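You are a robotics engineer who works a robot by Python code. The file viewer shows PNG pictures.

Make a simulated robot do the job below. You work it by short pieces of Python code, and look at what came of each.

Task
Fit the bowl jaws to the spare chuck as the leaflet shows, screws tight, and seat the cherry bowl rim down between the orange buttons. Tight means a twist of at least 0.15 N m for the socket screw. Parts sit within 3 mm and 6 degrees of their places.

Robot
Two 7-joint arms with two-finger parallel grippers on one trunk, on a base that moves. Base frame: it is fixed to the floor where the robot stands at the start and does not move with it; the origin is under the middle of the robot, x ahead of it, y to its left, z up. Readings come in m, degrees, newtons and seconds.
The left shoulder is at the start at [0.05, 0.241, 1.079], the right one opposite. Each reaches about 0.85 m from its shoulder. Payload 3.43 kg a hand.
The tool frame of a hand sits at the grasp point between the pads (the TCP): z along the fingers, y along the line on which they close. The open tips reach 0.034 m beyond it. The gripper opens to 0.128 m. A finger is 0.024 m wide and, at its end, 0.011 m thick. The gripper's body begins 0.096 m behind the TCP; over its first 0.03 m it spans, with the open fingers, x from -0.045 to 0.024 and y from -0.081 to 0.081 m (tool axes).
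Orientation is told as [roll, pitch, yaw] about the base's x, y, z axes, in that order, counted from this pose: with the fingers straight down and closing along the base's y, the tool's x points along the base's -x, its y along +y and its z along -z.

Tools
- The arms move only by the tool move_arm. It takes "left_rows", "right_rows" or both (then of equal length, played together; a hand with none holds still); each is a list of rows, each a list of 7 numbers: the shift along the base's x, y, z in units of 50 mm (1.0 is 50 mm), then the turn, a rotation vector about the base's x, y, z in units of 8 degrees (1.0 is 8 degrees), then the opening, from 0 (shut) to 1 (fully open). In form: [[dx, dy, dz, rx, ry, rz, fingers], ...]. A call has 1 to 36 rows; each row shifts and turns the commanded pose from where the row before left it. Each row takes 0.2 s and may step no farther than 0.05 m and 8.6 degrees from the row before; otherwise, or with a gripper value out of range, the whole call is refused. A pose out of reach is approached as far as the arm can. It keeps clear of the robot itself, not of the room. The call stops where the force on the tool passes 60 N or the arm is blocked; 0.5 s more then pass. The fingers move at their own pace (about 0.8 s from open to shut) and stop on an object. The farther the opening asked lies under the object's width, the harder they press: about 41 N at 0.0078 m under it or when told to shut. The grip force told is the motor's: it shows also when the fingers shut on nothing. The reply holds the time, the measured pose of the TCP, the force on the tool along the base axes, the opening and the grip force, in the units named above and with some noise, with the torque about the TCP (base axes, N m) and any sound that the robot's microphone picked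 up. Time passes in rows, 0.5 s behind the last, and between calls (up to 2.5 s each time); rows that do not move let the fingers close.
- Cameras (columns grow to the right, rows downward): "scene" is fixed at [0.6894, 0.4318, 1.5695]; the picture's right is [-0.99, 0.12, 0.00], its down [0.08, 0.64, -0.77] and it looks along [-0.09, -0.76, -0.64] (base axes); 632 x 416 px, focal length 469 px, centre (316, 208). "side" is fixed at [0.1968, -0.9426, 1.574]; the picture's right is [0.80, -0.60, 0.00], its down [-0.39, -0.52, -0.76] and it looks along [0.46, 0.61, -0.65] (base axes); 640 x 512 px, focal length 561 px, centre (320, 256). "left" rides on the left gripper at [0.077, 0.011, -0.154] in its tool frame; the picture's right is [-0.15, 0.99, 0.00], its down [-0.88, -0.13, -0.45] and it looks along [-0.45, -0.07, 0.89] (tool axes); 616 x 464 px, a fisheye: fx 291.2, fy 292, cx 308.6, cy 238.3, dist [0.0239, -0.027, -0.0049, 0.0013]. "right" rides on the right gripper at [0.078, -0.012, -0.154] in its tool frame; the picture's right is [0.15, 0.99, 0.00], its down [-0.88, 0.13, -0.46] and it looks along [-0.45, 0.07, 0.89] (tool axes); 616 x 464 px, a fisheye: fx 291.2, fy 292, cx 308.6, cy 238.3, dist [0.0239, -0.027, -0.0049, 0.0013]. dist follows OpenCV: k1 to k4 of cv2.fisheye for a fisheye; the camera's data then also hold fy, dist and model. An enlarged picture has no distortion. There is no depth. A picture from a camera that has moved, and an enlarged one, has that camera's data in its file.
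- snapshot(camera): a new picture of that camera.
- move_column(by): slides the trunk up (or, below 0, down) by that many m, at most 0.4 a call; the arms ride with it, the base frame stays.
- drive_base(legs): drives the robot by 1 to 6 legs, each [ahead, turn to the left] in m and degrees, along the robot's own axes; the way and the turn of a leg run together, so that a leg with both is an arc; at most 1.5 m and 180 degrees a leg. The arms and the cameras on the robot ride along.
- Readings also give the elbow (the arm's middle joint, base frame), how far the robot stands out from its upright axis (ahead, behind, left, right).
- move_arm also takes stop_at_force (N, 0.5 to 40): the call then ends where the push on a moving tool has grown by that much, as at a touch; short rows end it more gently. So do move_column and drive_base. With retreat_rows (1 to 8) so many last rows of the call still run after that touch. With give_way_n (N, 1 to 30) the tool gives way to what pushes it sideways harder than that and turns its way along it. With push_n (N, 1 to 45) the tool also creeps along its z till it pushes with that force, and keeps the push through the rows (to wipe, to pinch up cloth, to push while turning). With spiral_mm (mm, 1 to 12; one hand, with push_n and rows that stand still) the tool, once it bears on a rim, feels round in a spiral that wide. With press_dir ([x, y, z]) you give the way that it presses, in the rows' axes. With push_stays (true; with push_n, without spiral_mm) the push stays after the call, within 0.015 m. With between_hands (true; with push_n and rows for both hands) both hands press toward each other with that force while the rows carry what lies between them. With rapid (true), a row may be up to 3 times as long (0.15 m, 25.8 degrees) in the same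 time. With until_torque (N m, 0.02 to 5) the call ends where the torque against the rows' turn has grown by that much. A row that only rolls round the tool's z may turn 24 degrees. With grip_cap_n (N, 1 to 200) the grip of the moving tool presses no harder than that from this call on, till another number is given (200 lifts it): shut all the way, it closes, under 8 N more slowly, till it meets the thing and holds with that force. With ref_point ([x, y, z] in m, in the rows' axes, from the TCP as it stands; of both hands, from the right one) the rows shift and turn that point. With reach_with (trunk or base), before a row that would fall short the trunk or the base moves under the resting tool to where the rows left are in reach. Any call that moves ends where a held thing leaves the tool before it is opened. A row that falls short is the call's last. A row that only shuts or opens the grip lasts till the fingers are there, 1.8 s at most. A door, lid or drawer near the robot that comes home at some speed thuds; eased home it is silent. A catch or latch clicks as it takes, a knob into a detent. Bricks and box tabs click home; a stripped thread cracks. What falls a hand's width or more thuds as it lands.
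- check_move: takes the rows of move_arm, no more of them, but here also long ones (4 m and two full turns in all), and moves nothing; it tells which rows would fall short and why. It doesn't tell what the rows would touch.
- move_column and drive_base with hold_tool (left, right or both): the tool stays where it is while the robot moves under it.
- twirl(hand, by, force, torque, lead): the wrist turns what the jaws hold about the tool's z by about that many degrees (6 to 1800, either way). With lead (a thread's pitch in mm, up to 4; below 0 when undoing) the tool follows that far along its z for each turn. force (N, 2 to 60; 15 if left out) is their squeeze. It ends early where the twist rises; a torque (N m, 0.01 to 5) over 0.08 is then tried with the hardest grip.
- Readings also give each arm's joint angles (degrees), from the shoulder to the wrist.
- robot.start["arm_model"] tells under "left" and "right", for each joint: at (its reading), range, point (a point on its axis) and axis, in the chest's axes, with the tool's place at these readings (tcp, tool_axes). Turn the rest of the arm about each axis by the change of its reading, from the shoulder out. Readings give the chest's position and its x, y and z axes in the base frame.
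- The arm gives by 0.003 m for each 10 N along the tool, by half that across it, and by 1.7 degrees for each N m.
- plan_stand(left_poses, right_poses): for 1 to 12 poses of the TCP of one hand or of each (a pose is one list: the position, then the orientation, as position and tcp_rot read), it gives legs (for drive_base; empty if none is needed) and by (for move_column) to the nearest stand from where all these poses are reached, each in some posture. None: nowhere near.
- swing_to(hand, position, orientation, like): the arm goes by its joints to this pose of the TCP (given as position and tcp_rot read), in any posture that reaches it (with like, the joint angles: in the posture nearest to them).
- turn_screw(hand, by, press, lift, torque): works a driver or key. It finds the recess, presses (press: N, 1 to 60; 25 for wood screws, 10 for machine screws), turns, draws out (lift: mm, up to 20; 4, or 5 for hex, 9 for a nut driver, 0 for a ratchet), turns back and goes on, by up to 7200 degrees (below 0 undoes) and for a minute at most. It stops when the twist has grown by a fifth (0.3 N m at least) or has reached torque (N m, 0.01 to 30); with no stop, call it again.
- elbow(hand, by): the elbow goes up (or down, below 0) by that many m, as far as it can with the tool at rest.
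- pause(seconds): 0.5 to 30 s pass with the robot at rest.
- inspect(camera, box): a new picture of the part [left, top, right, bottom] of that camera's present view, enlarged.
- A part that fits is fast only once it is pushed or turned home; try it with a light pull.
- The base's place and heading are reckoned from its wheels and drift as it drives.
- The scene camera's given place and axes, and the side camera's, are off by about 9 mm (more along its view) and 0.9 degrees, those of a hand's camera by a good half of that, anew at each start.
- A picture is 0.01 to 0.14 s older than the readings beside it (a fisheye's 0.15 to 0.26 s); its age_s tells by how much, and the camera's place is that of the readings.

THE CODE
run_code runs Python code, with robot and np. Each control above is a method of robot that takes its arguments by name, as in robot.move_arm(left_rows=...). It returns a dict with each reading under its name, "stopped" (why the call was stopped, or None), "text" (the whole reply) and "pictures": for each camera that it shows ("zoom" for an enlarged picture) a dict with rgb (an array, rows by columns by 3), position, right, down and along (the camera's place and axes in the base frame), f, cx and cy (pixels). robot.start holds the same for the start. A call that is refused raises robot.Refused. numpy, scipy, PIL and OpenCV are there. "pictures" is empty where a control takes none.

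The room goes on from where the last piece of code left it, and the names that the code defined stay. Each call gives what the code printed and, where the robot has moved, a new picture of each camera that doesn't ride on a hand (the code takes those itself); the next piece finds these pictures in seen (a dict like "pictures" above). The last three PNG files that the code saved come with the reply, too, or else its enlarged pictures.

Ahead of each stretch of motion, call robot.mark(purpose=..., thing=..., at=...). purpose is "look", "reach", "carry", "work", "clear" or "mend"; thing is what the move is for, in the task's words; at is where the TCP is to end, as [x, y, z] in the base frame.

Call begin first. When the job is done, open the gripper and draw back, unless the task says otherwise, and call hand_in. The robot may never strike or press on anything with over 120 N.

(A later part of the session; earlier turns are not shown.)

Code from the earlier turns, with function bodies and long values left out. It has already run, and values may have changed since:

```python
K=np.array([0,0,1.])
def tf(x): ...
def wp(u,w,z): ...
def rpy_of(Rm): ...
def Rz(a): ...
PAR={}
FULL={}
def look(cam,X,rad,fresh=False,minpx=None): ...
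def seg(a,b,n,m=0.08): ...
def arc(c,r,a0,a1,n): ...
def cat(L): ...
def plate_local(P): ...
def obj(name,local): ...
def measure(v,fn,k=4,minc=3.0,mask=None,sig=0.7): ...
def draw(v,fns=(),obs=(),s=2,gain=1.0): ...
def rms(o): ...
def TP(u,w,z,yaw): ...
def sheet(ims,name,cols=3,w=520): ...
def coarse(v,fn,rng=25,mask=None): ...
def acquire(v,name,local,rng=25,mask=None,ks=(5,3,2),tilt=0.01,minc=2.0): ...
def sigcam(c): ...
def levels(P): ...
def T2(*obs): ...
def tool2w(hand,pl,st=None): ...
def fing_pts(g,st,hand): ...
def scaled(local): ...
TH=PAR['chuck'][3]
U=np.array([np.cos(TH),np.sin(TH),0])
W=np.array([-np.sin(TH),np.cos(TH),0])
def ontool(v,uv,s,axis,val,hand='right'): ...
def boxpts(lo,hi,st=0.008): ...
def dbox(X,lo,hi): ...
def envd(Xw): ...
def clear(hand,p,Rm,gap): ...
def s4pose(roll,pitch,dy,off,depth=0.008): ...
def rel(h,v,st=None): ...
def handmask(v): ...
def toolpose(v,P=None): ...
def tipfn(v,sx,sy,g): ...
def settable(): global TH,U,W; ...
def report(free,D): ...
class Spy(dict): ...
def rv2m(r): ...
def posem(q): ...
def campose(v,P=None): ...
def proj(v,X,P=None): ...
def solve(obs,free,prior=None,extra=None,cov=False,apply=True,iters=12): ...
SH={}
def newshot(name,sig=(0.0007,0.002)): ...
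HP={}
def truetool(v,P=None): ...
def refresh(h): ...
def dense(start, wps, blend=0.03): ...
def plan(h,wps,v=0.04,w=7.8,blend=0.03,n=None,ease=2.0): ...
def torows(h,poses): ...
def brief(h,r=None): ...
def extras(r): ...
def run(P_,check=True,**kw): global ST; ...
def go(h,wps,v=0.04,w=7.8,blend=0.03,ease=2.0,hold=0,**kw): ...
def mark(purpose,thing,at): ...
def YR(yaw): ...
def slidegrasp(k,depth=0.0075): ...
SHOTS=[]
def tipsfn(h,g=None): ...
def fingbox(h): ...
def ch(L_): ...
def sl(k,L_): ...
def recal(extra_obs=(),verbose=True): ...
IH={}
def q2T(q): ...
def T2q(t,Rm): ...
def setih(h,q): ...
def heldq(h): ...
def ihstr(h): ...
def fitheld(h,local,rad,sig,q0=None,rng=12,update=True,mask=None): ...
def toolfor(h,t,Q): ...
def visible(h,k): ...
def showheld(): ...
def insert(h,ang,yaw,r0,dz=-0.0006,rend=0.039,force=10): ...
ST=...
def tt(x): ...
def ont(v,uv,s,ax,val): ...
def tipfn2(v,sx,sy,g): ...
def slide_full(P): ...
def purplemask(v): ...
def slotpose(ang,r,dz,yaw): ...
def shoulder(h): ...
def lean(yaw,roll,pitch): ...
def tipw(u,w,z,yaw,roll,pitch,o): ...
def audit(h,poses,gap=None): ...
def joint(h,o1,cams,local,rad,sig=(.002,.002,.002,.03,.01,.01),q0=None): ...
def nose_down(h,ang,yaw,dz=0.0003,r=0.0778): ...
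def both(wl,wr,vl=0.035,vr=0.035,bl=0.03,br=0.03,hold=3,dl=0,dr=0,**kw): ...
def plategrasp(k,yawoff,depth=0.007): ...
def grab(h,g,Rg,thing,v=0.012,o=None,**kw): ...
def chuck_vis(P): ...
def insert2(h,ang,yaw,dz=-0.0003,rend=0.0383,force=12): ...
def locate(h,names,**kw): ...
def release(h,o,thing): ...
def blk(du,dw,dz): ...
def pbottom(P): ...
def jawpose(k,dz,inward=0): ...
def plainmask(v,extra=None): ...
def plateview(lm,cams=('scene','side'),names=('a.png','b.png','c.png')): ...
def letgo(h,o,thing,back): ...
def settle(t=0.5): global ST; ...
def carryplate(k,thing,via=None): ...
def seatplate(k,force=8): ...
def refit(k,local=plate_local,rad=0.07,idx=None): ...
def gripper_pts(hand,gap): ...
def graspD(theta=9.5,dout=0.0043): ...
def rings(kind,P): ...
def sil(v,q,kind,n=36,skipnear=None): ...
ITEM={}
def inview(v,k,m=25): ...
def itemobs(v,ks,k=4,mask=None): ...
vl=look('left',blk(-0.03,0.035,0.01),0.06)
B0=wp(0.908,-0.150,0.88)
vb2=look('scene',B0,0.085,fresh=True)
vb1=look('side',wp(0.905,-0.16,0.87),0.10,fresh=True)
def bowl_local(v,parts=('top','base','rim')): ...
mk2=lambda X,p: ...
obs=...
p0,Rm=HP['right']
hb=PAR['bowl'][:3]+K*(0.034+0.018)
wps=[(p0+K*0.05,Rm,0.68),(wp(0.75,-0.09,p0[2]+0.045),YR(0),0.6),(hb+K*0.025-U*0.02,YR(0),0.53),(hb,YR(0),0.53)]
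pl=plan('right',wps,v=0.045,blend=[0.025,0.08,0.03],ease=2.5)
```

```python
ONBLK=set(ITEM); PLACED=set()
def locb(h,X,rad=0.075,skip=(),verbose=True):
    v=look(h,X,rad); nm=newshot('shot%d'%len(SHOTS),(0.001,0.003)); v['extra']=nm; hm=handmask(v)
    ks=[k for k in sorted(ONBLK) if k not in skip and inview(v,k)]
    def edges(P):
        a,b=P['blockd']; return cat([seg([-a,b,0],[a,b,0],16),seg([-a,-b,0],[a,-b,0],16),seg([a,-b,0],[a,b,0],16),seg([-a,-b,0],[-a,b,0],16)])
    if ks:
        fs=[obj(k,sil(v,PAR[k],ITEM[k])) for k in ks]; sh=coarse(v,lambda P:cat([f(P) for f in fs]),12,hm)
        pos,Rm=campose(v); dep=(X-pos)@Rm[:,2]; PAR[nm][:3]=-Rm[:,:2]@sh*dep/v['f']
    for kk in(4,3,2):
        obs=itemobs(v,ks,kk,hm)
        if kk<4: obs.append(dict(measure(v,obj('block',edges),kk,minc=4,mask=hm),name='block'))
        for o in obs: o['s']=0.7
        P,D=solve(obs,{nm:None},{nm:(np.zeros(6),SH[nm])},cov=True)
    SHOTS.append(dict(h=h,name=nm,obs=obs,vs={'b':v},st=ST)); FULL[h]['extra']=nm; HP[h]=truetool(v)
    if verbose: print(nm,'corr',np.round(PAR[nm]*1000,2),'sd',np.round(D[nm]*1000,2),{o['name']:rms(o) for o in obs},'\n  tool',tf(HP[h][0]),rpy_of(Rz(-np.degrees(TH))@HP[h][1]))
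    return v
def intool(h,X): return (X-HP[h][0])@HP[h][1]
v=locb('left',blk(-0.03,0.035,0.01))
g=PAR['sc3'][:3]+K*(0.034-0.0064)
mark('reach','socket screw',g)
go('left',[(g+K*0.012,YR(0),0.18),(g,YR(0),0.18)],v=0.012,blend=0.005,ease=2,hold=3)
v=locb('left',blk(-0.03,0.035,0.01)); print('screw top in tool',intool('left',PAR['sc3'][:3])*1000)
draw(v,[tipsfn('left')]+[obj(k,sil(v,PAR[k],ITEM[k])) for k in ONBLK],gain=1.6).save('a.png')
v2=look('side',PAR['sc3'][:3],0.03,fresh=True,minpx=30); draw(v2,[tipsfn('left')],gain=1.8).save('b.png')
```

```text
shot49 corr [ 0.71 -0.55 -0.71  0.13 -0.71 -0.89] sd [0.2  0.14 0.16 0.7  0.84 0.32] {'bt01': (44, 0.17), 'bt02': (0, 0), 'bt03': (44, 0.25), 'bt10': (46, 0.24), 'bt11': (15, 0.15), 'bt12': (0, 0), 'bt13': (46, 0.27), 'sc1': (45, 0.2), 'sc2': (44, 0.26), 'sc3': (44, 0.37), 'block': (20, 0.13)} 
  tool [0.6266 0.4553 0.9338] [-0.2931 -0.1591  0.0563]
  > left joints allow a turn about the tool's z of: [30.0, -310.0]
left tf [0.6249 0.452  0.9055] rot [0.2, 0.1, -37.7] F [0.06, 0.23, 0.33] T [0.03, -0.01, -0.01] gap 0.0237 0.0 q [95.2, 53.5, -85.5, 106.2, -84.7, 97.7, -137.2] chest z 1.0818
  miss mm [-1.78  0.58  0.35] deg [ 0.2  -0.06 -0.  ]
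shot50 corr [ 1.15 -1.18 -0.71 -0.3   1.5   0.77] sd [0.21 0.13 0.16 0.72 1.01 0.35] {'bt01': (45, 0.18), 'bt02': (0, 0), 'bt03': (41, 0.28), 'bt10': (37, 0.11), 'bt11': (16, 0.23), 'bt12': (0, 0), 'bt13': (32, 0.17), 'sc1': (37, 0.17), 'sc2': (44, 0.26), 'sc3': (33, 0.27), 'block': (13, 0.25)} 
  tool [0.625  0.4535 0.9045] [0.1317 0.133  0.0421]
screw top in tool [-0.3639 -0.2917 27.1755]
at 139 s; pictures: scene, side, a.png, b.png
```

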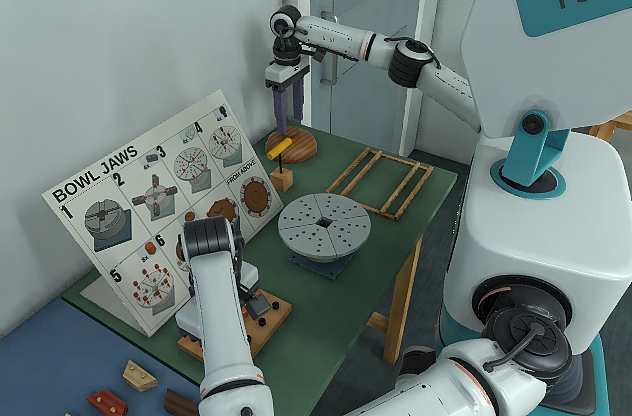

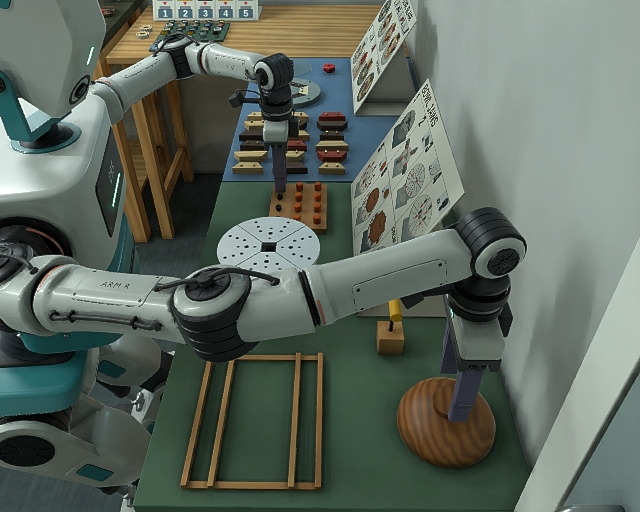

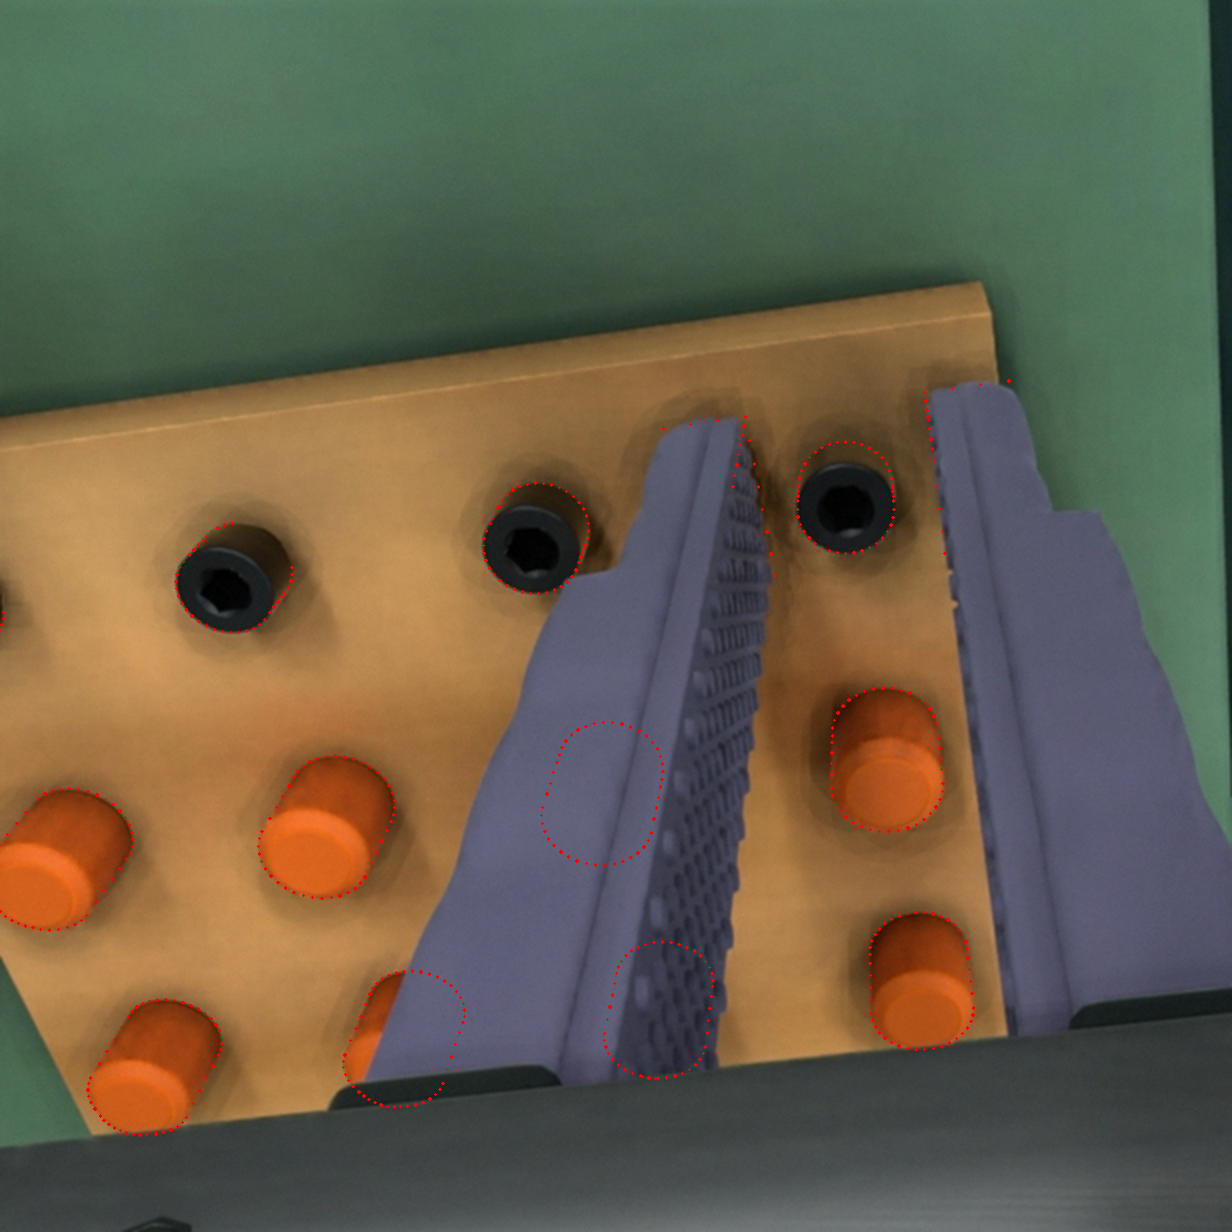

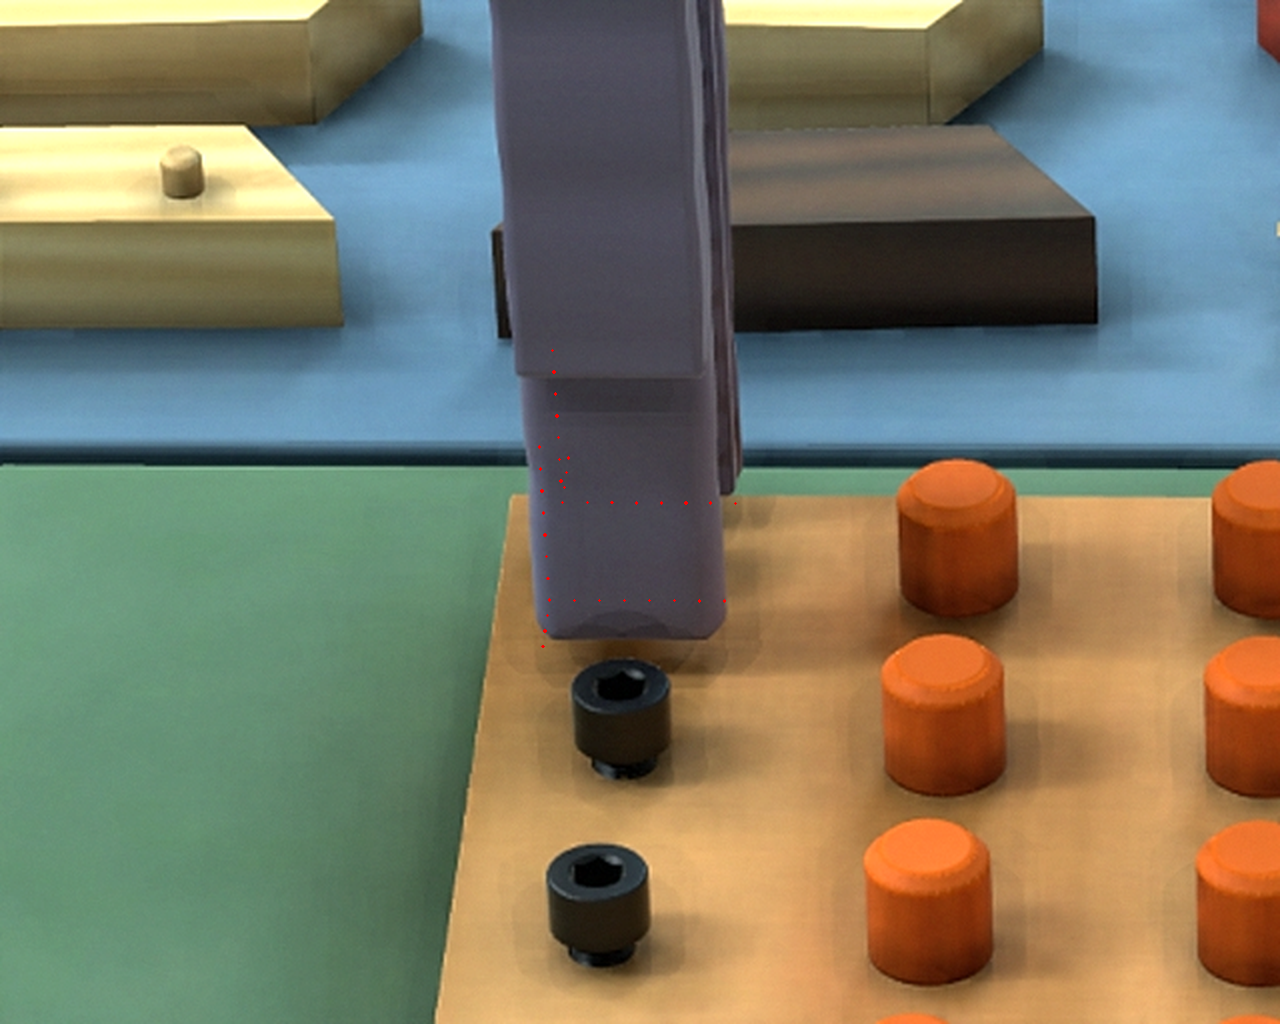

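```python
def fititem(h,kind,q0,sig=(.001,.001,.0002,.001,.002,.002),rad=0.03,update=True):
    PAR['held']=q0.copy(); v=look(h,q0[:3],rad); v['extra']=SHOTS[-1]['name']; hm=handmask(v)
    for kk in(7,4,3):
        o=measure(v,obj('held',sil(v,PAR['held'],kind)),kk,minc=2.5,mask=hm,sig=1.2); o['s']=1.2
        solve([o],{'held':None},{'held':(q0,np.array(sig))})
    if update: setih(h,PAR['held'])
    print('held',rms(o),'move',np.round(tf(PAR['held'][:3]-q0[:3])*1000,2),'in tool',np.round(intool(h,PAR['held'][:3])*1000,2))
    return v,o
p,Rm=HP['left']; g=p+U*0.0005-W*0.0003+K*0.0004
mark('reach','socket screw',g)
run({'left':[(g,YR(0),0.18),(g,YR(0),0)]},check=False)
v=locb('left',blk(-0.03,0.035,0.01),skip=['sc3'])
v,o=fititem('left','sc',PAR['sc3']); draw(v,[obj('held',sil(v,PAR['held'],'sc'))],[o],gain=1.8).save('a.png')
```

```text
> left joints allow a turn about the tool's z of: [30.0, -310.0]
left tf [0.6253 0.4518 0.9057] rot [-0.2, -0.2, -37.6] F [-0.3, 0.4, -0.3] T [-0.01, -0.03, 0.02] gap 0.0121 41.4 q [95.1, 53.8, -85.3, 106.3, -84.6, 97.3, -137.4] chest z 1.0818
  miss mm [-0.06 -0.93  0.63] deg [-0.27  0.04  0.04]
shot51 corr [ 0.63  0.76 -0.69 -1.24  0.35  0.24] sd [0.23 0.12 0.18 0.75 1.13 0.4 ] {'bt01': (45, 0.16), 'bt02': (0, 0), 'bt03': (21, 0.22), 'bt10': (45, 0.18), 'bt11': (34, 0.11), 'bt12': (0, 0), 'bt13': (15, 0.22), 'sc1': (37, 0.1), 'sc2': (45, 0.29), 'block': (21, 0.33)} 
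  tool [0.6256 0.4531 0.9048] [-0.3051 -0.1568  0.0496]
held (30, 0.81) move [ 0.02 -0.33  0.07] in tool [ 0.31 -0.01 27.5 ]
at 140 s; pictures: scene, side, a.png
```

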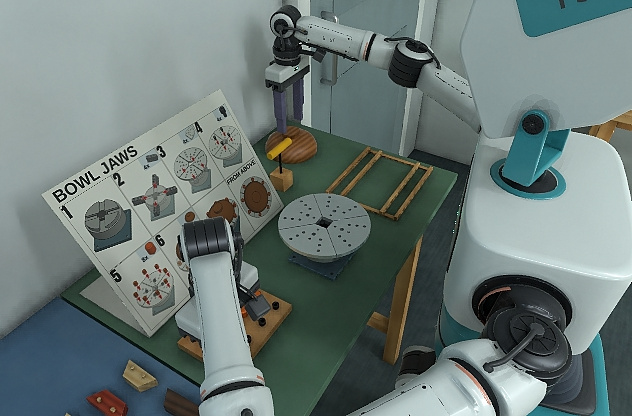

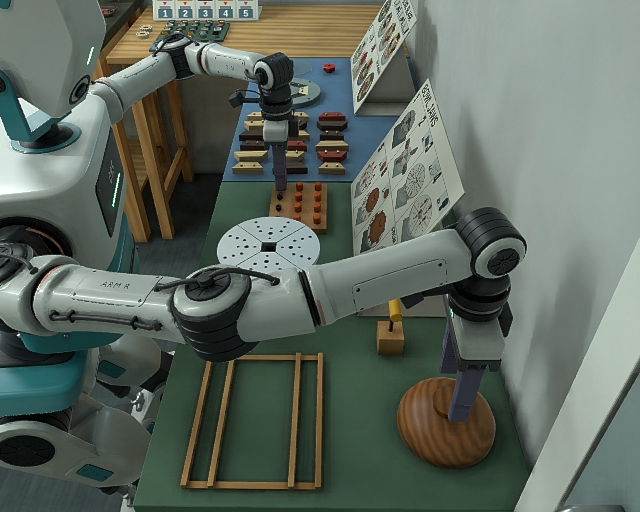

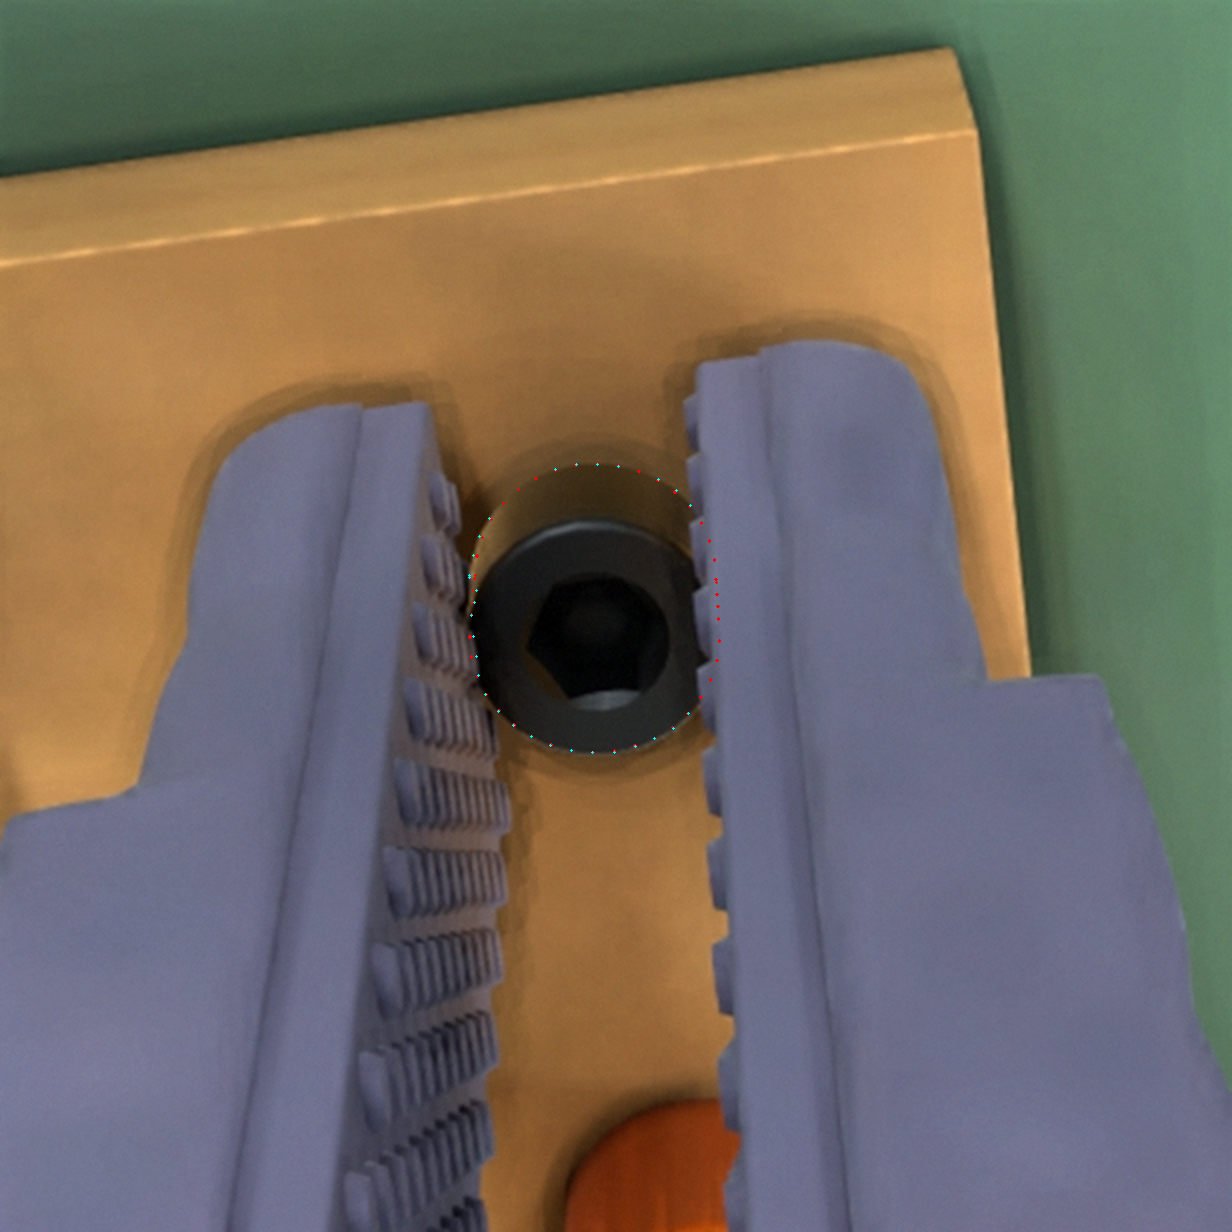

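```python
p,Rm=HP['left']
def hole(k): return PAR['q_'+k][:3].copy()
def toolat(h,top,Rm):  # tool pose that puts the held part's top centre at `top`
    return top-Rm@IH[h][0],Rm
mark('carry','socket screw',toolat('left',hole('R')+K*0.016,YR(90))[0])
run({'left':[(p+K*z,YR(0),0) for z in(0.002,0.006,0.011,0.016,0.021)]},stop_at_force=8); print(ST['stopped'])
v2=look('side',HP['left'][0]-K*0.04,0.03,fresh=True,minpx=30); draw(v2,[tipsfn('left')],gain=1.8).save('b.png')
```

```text
> left joints allow a turn about the tool's z of: [30.0, -310.0]
left tf [0.6257 0.4515 0.9272] rot [0.4, -0.1, -37.5] F [0.4, -0.1, -0.2] T [0.0, 0.05, -0.01] gap 0.0121 41.3 q [97.1, 52.9, -84.1, 105.2, -82.9, 100.2, -137.2] chest z 1.0818
  miss mm [-1.19 -1.29 -0.57] deg [ 0.22 -0.02  0.02]
None
at 141 s; pictures: scene, side, b.png
```

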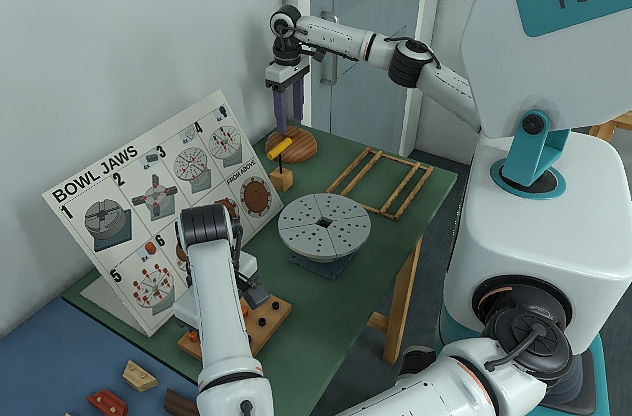

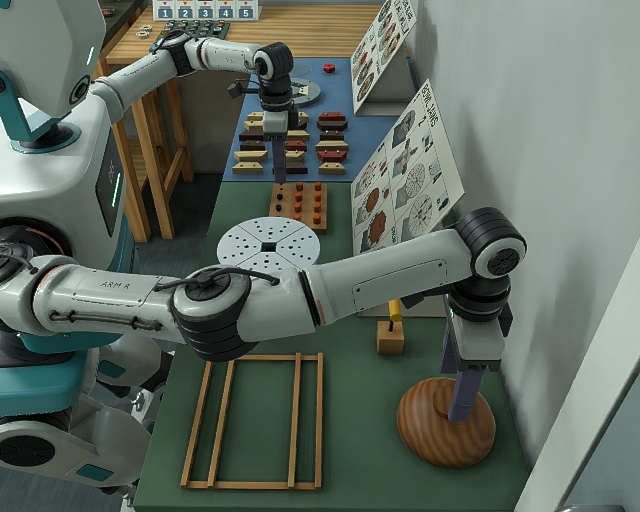

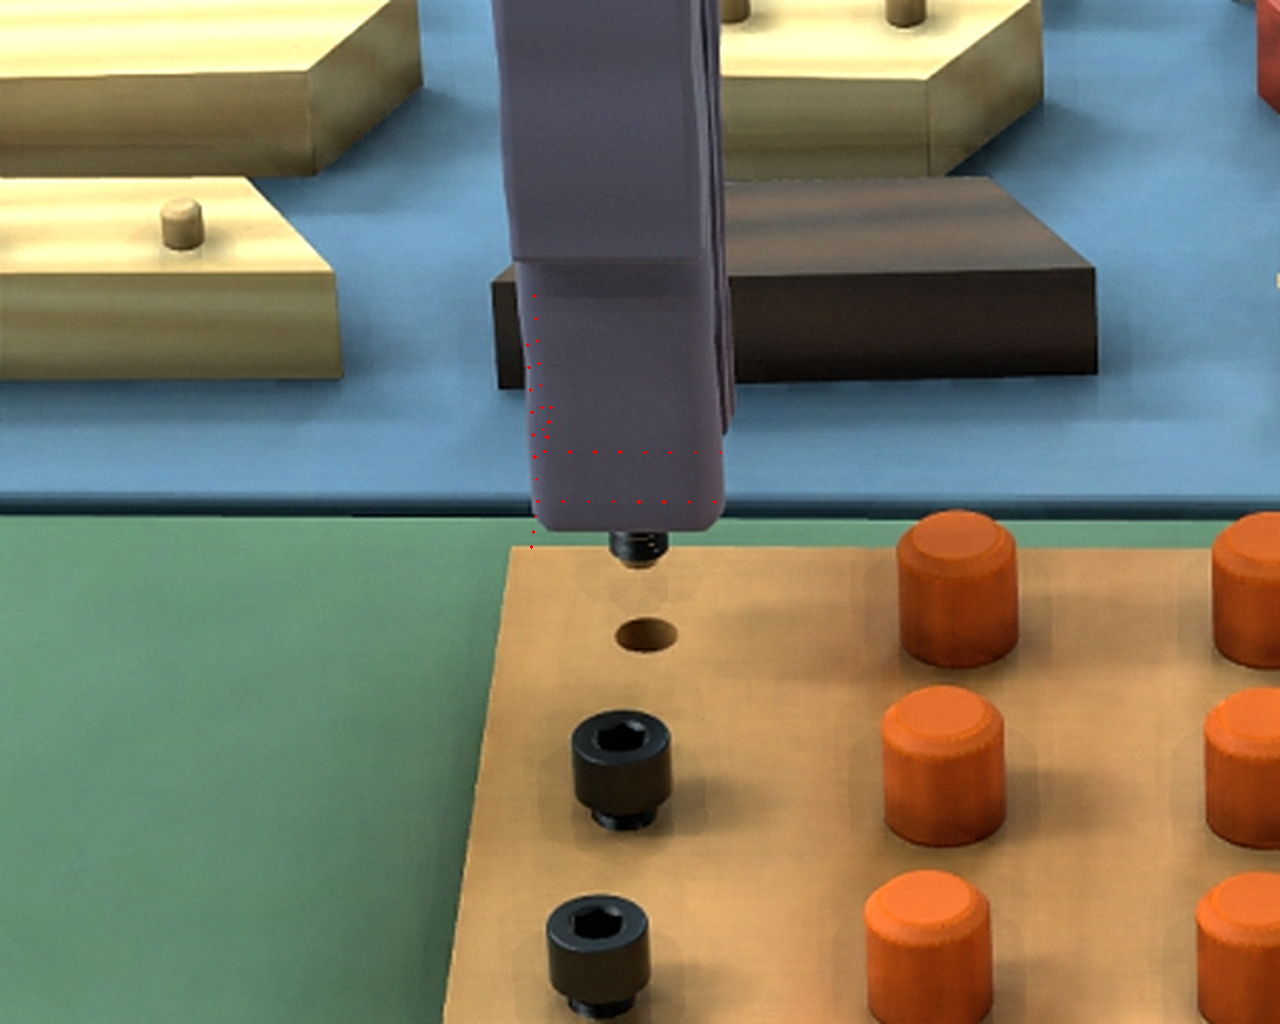

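```python
ONBLK.discard('sc3')
p,Rm=HP['left']; hv=toolat('left',hole('R')+K*0.0255,YR(90))
wps=[(p+K*0.03-W*0.01,YR(5),0),(wp(0.625,0.29,hv[0][2]+0.02),YR(50),0),(hv[0]+K*0.014+W*0.015,YR(90),0),(hv[0],YR(90),0)]
pl=plan('left',wps,v=0.04,blend=[0.02,0.06,0.02],ease=2.5)
audit('left',pl)
run({'left':pl+[pl[-1]]*5})
vs=locate('left',['q_R','q_N','q_F','q_L'],keep=False)
v,o=fititem('left','sc',heldq('left')); draw(v,[obj('held',sil(v,PAR['held'],'sc')),obj('q_R',plate_local)],[o],gain=1.8).save('a.png')
print('rel hole',tf(PAR['held'][:3]-hole('R'))*1000)
v2=look('side',hole('R')+K*0.01,0.03,fresh=True,minpx=30); draw(v2,[obj('held',sil(v2,PAR['held'],'sc'))],gain=1.8).save('b.png')
v3=look('scene',hole('R')+K*0.01,0.03,fresh=True,minpx=30); draw(v3,[obj('held',sil(v3,PAR['held'],'sc'))],gain=1.8).save('c.png')
```

```text
0 [0.624 0.449 0.901] reach 0.402 [(('tip', 'leaf'), 154), (('fing', 'leaf'), 168)]
1 [0.624 0.437 0.921] reach 0.404 [(('tip', 'leaf'), 160), (('fing', 'leaf'), 176)]
2 [0.624 0.413 0.933] reach 0.405 [(('tip', 'leaf'), 163), (('fing', 'leaf'), 179)]
3 [0.625 0.388 0.942] reach 0.406 [(('tip', 'leaf'), 166), (('fing', 'leaf'), 182)]
4 [0.625 0.363 0.952] reach 0.408 [(('tip', 'leaf'), 169), (('fing', 'leaf'), 185)]
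5 [0.625 0.339 0.961] reach 0.413 [(('tip', 'leaf'), 173), (('fing', 'leaf'), 188)]
6 [0.625 0.313 0.969] reach 0.419 [(('tip', 'leaf'), 176), (('fing', 'leaf'), 190)]
7 [0.625 0.286 0.975] reach 0.425 [(('tip', 'leaf'), 178), (('fing', 'leaf'), 192)]
8 [0.625 0.259 0.978] reach 0.433 [(('tip', 'leaf'), 179), (('fing', 'leaf'), 193)]
9 [0.626 0.229 0.978] reach 0.442 [(('tip', 'leaf'), 179), (('fing', 'leaf'), 193)]
10 [0.626 0.199 0.977] reach 0.452 [(('tip', 'leaf'), 179), (('fing', 'leaf'), 192)]
11 [0.626 0.169 0.976] reach 0.464 [(('tip', 'leaf'), 179), (('fing', 'leaf'), 192)]
12 [0.626 0.139 0.975] reach 0.477 [(('tip', 'leaf'), 179), (('fing', 'leaf'), 192)]
13 [0.627 0.118 0.967] reach 0.485 [(('tip', 'leaf'), 176), (('fing', 'leaf'), 189)]
14 [0.627 0.111 0.96 ] reach 0.487 [(('tip', 'leaf'), 173), (('fing', 'leaf'), 186)]
  > left joints allow a turn about the tool's z of: [160.0, -220.0]
left tf [0.6273 0.1125 0.9954] rot [0.3, -0.1, 52.0] F [0.0, 0.17, -0.02] T [-0.02, -0.01, 0.02] gap 0.0121 40.9 q [113.0, -1.6, -88.2, 81.0, -67.2, 94.7, -16.9] chest z 1.0799
  miss mm [-1.55  2.15  1.77] deg [ 0.2   0.26 -0.25]
shot52 corr [ 1.61 -1.95 -0.93  0.35 -2.66  0.56] sd [0.14 0.13 0.09 0.6  0.65 0.25] {'q_R': ((152, 0.11), 0.12), 'q_N': ((144, 0.11), 0.1), 'q_F': ((99, 0.1), 0.12), 'q_L': ((45, 0.06), 0.15)} 
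  tool [0.6278 0.1129 0.9954] [ 0.2166 -0.1103 89.784 ] reading-tool [-0.41 -0.4  -0.04]
held (34, 1.29) move [ 0.17 -0.04  0.07] in tool [ 0.35 -0.18 27.43]
rel hole [ 1.2305  1.9002 26.5803]
at 145 s; pictures: scene, side, a.png, b.png, c.png
```

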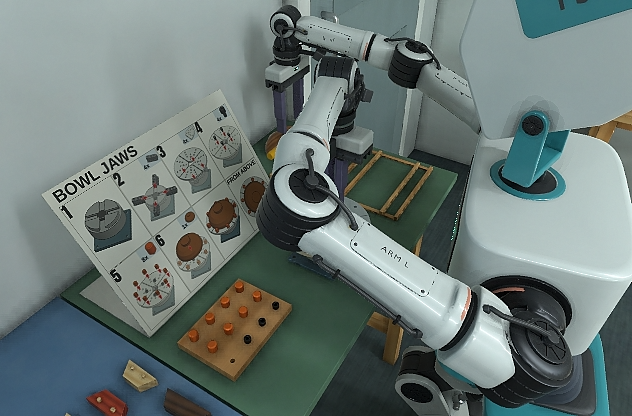

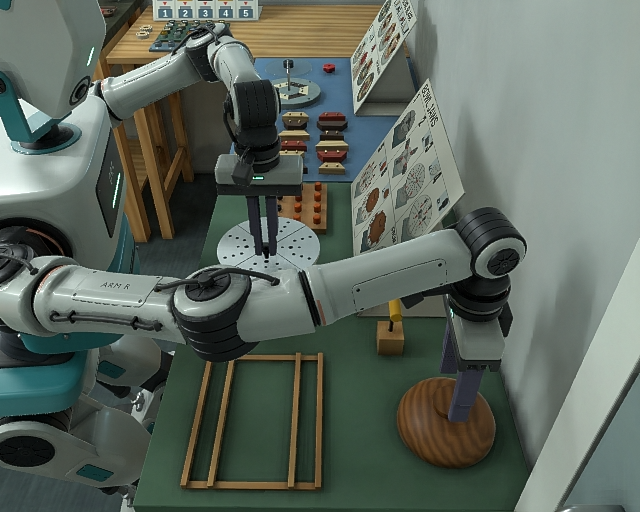

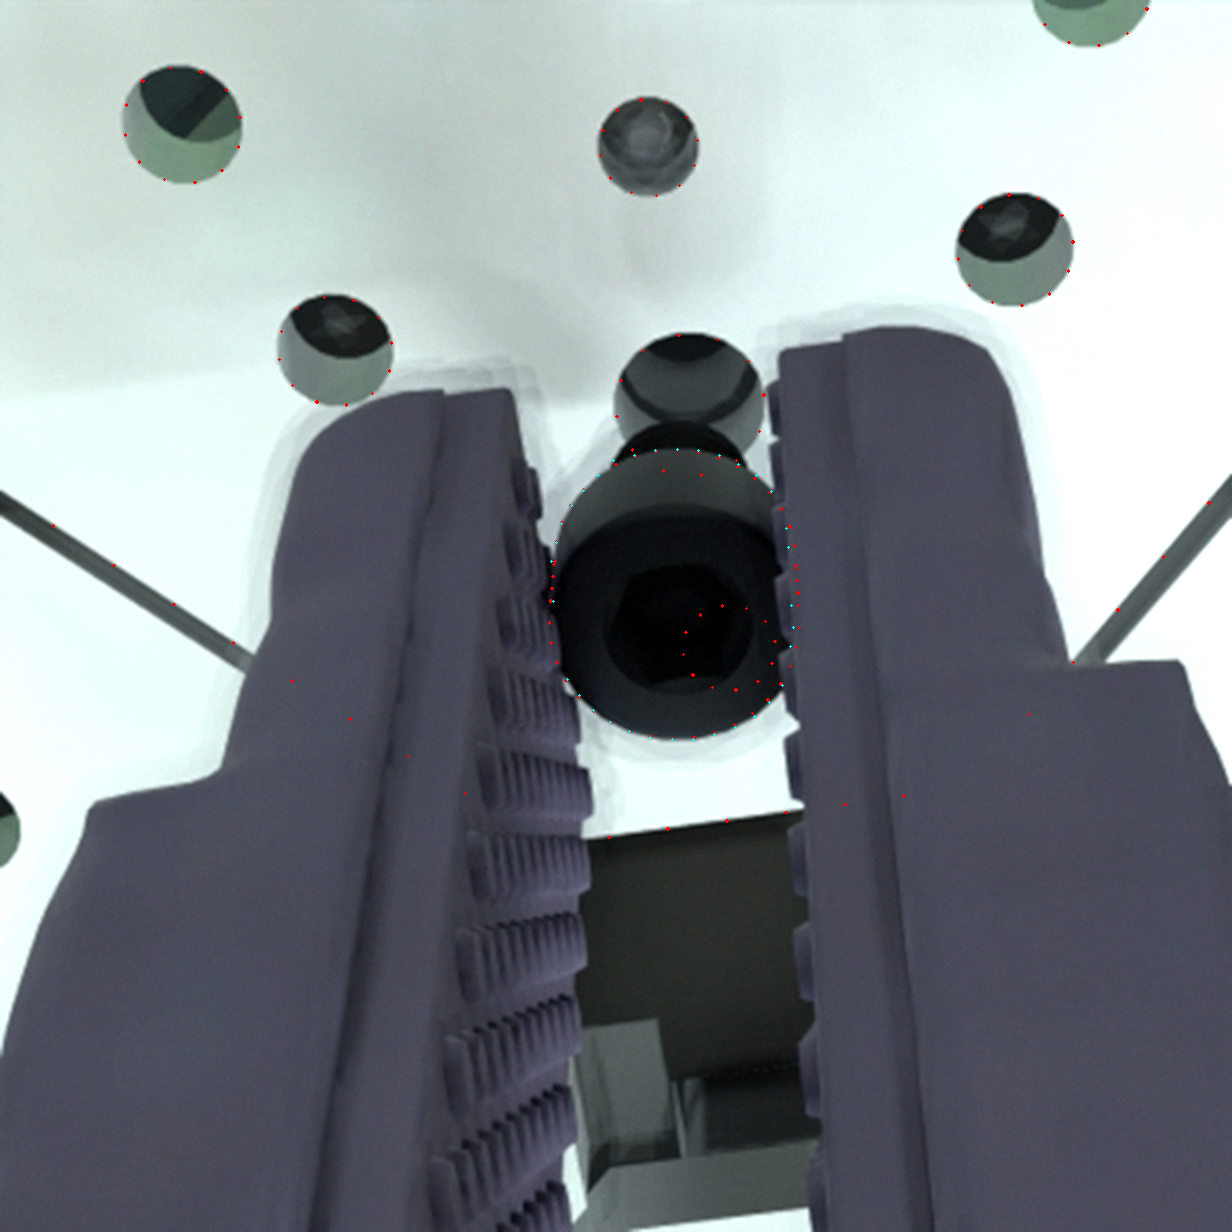

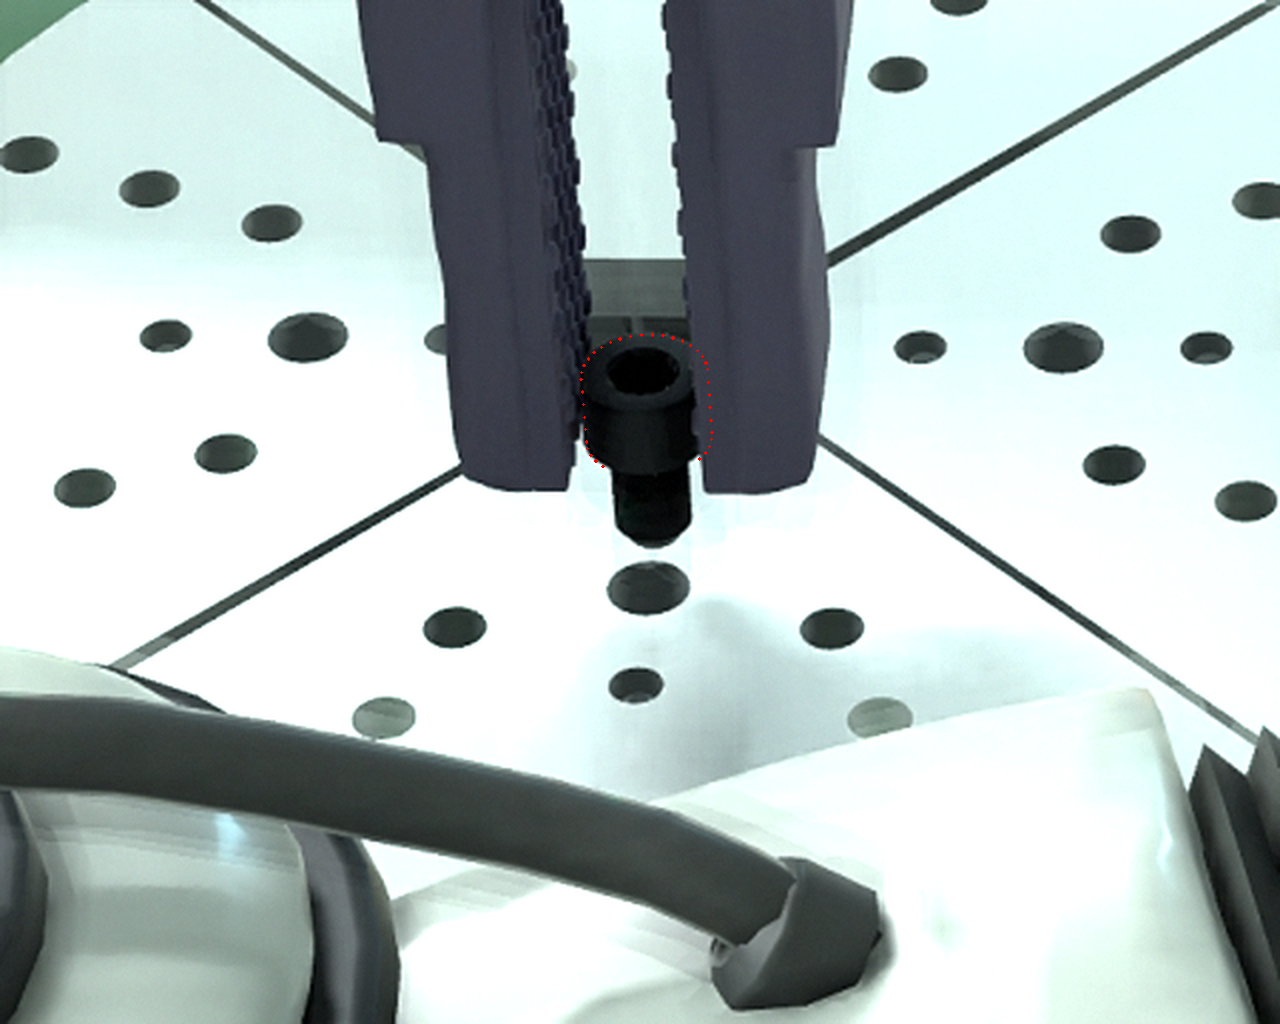

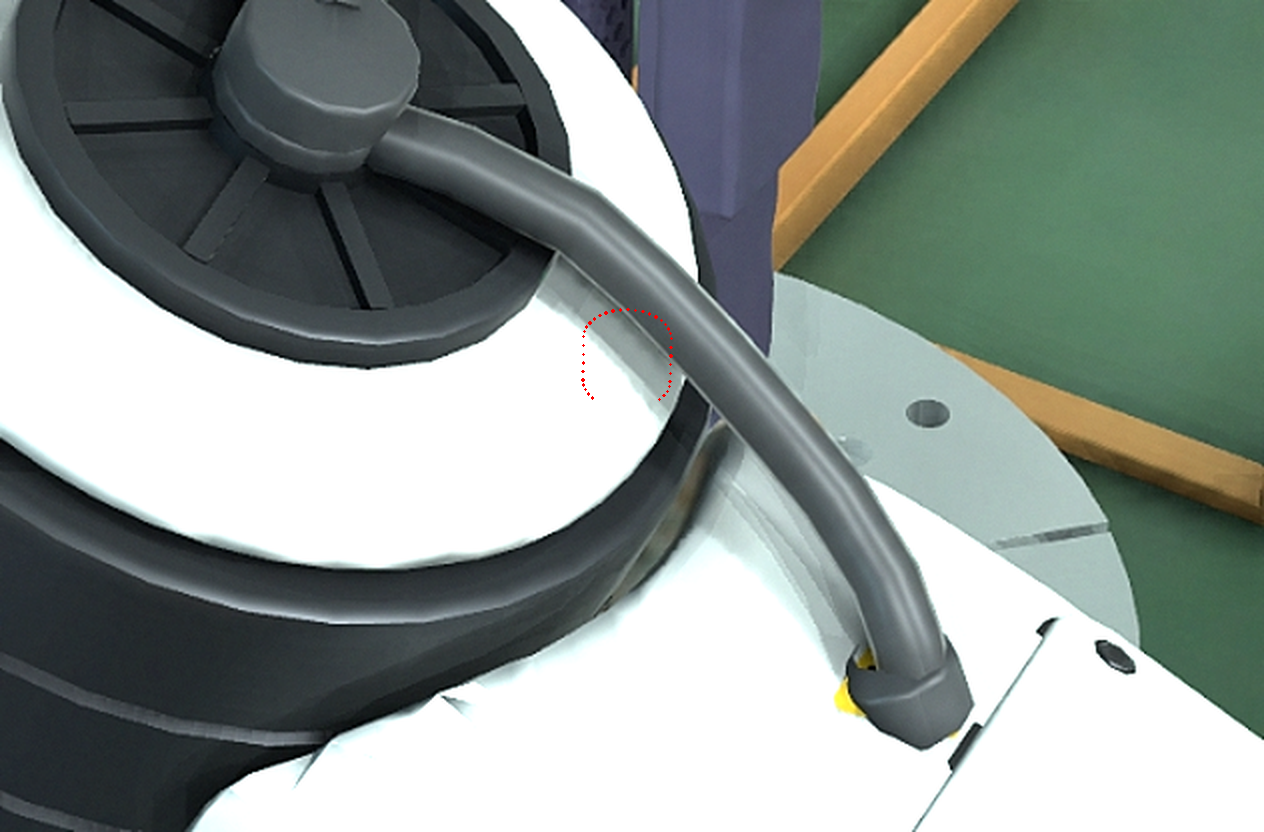

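```python
def chuckloc(h='left',names=('q_R','q_N','q_F','q_L')):
    return locate(h,list(names),keep=False)
def heldrel(k,kind='sc'):
    chuckloc(); v,o=fititem('left',kind,heldq('left')); d=tf(PAR['held'][:3]-(hole(k) if isinstance(k,str) else k))*1000; print('rel hole',np.round(d,2)); return v
mark('work','socket screw',toolat('left',hole('R')+K*0.013,YR(90))[0])
poses=[toolat('left',hole('R')+K*z,YR(90))+(0,) for z in(0.0255,0.024,0.0228,0.0215,0.0195,0.017,0.015,0.0135,0.012,0.011,0.010)]
run({'left':poses+[poses[-1]]*3},stop_at_force=4); print(ST['stopped'])
v=heldrel('R'); draw(v,[obj('held',sil(v,PAR['held'],'sc')),obj('q_R',plate_local)],gain=1.3).save('a.png')
v2=look('side',hole('R')+K*0.01,0.03,fresh=True,minpx=30); draw(v2,[obj('held',sil(v2,PAR['held'],'sc'))],gain=1.5).save('b.png')
```

```text
> left joints allow a turn about the tool's z of: [160.0, -210.0]
  > stopped in row 12 (left hand): the force on the tool changed by as much as was asked; the commanded pose now lies on the row's line, as far along as the tool got
left tf [0.627  0.109  0.9816] rot [-0.2, -0.4, 52.6] F [-0.5, -0.4, -0.1] T [-0.01, -0.02, -0.01] gap 0.0121 40.9 q [112.0, -1.9, -89.3, 82.3, -68.4, 93.1, -15.4] chest z 1.0799
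stopped in row 12 (left hand): the force on the tool changed by as much as was asked; the commanded pose now lies on the row's line, as far along as the tool got
shot53 corr [ 0.57  0.24 -0.42 -6.6   0.2  -1.27] sd [0.14 0.14 0.1  0.67 0.68 0.3 ] {'q_R': ((140, 0.11), 1.71), 'q_N': ((140, 0.1), 0.68), 'q_F': ((102, 0.16), 0.7), 'q_L': ((37, 0.14), 0.22)} 
  tool [0.6267 0.1107 0.981 ] [-0.4492 -0.0318 90.1116] reading-tool [ 0.29 -1.69  0.62]
held (21, 2.15) move [ 0.16  0.16 -0.08] in tool [ 0.19 -0.34 27.51]
rel hole [ 0.7  -0.21 12.04]
at 148 s; pictures: scene, side, a.png, b.png
```

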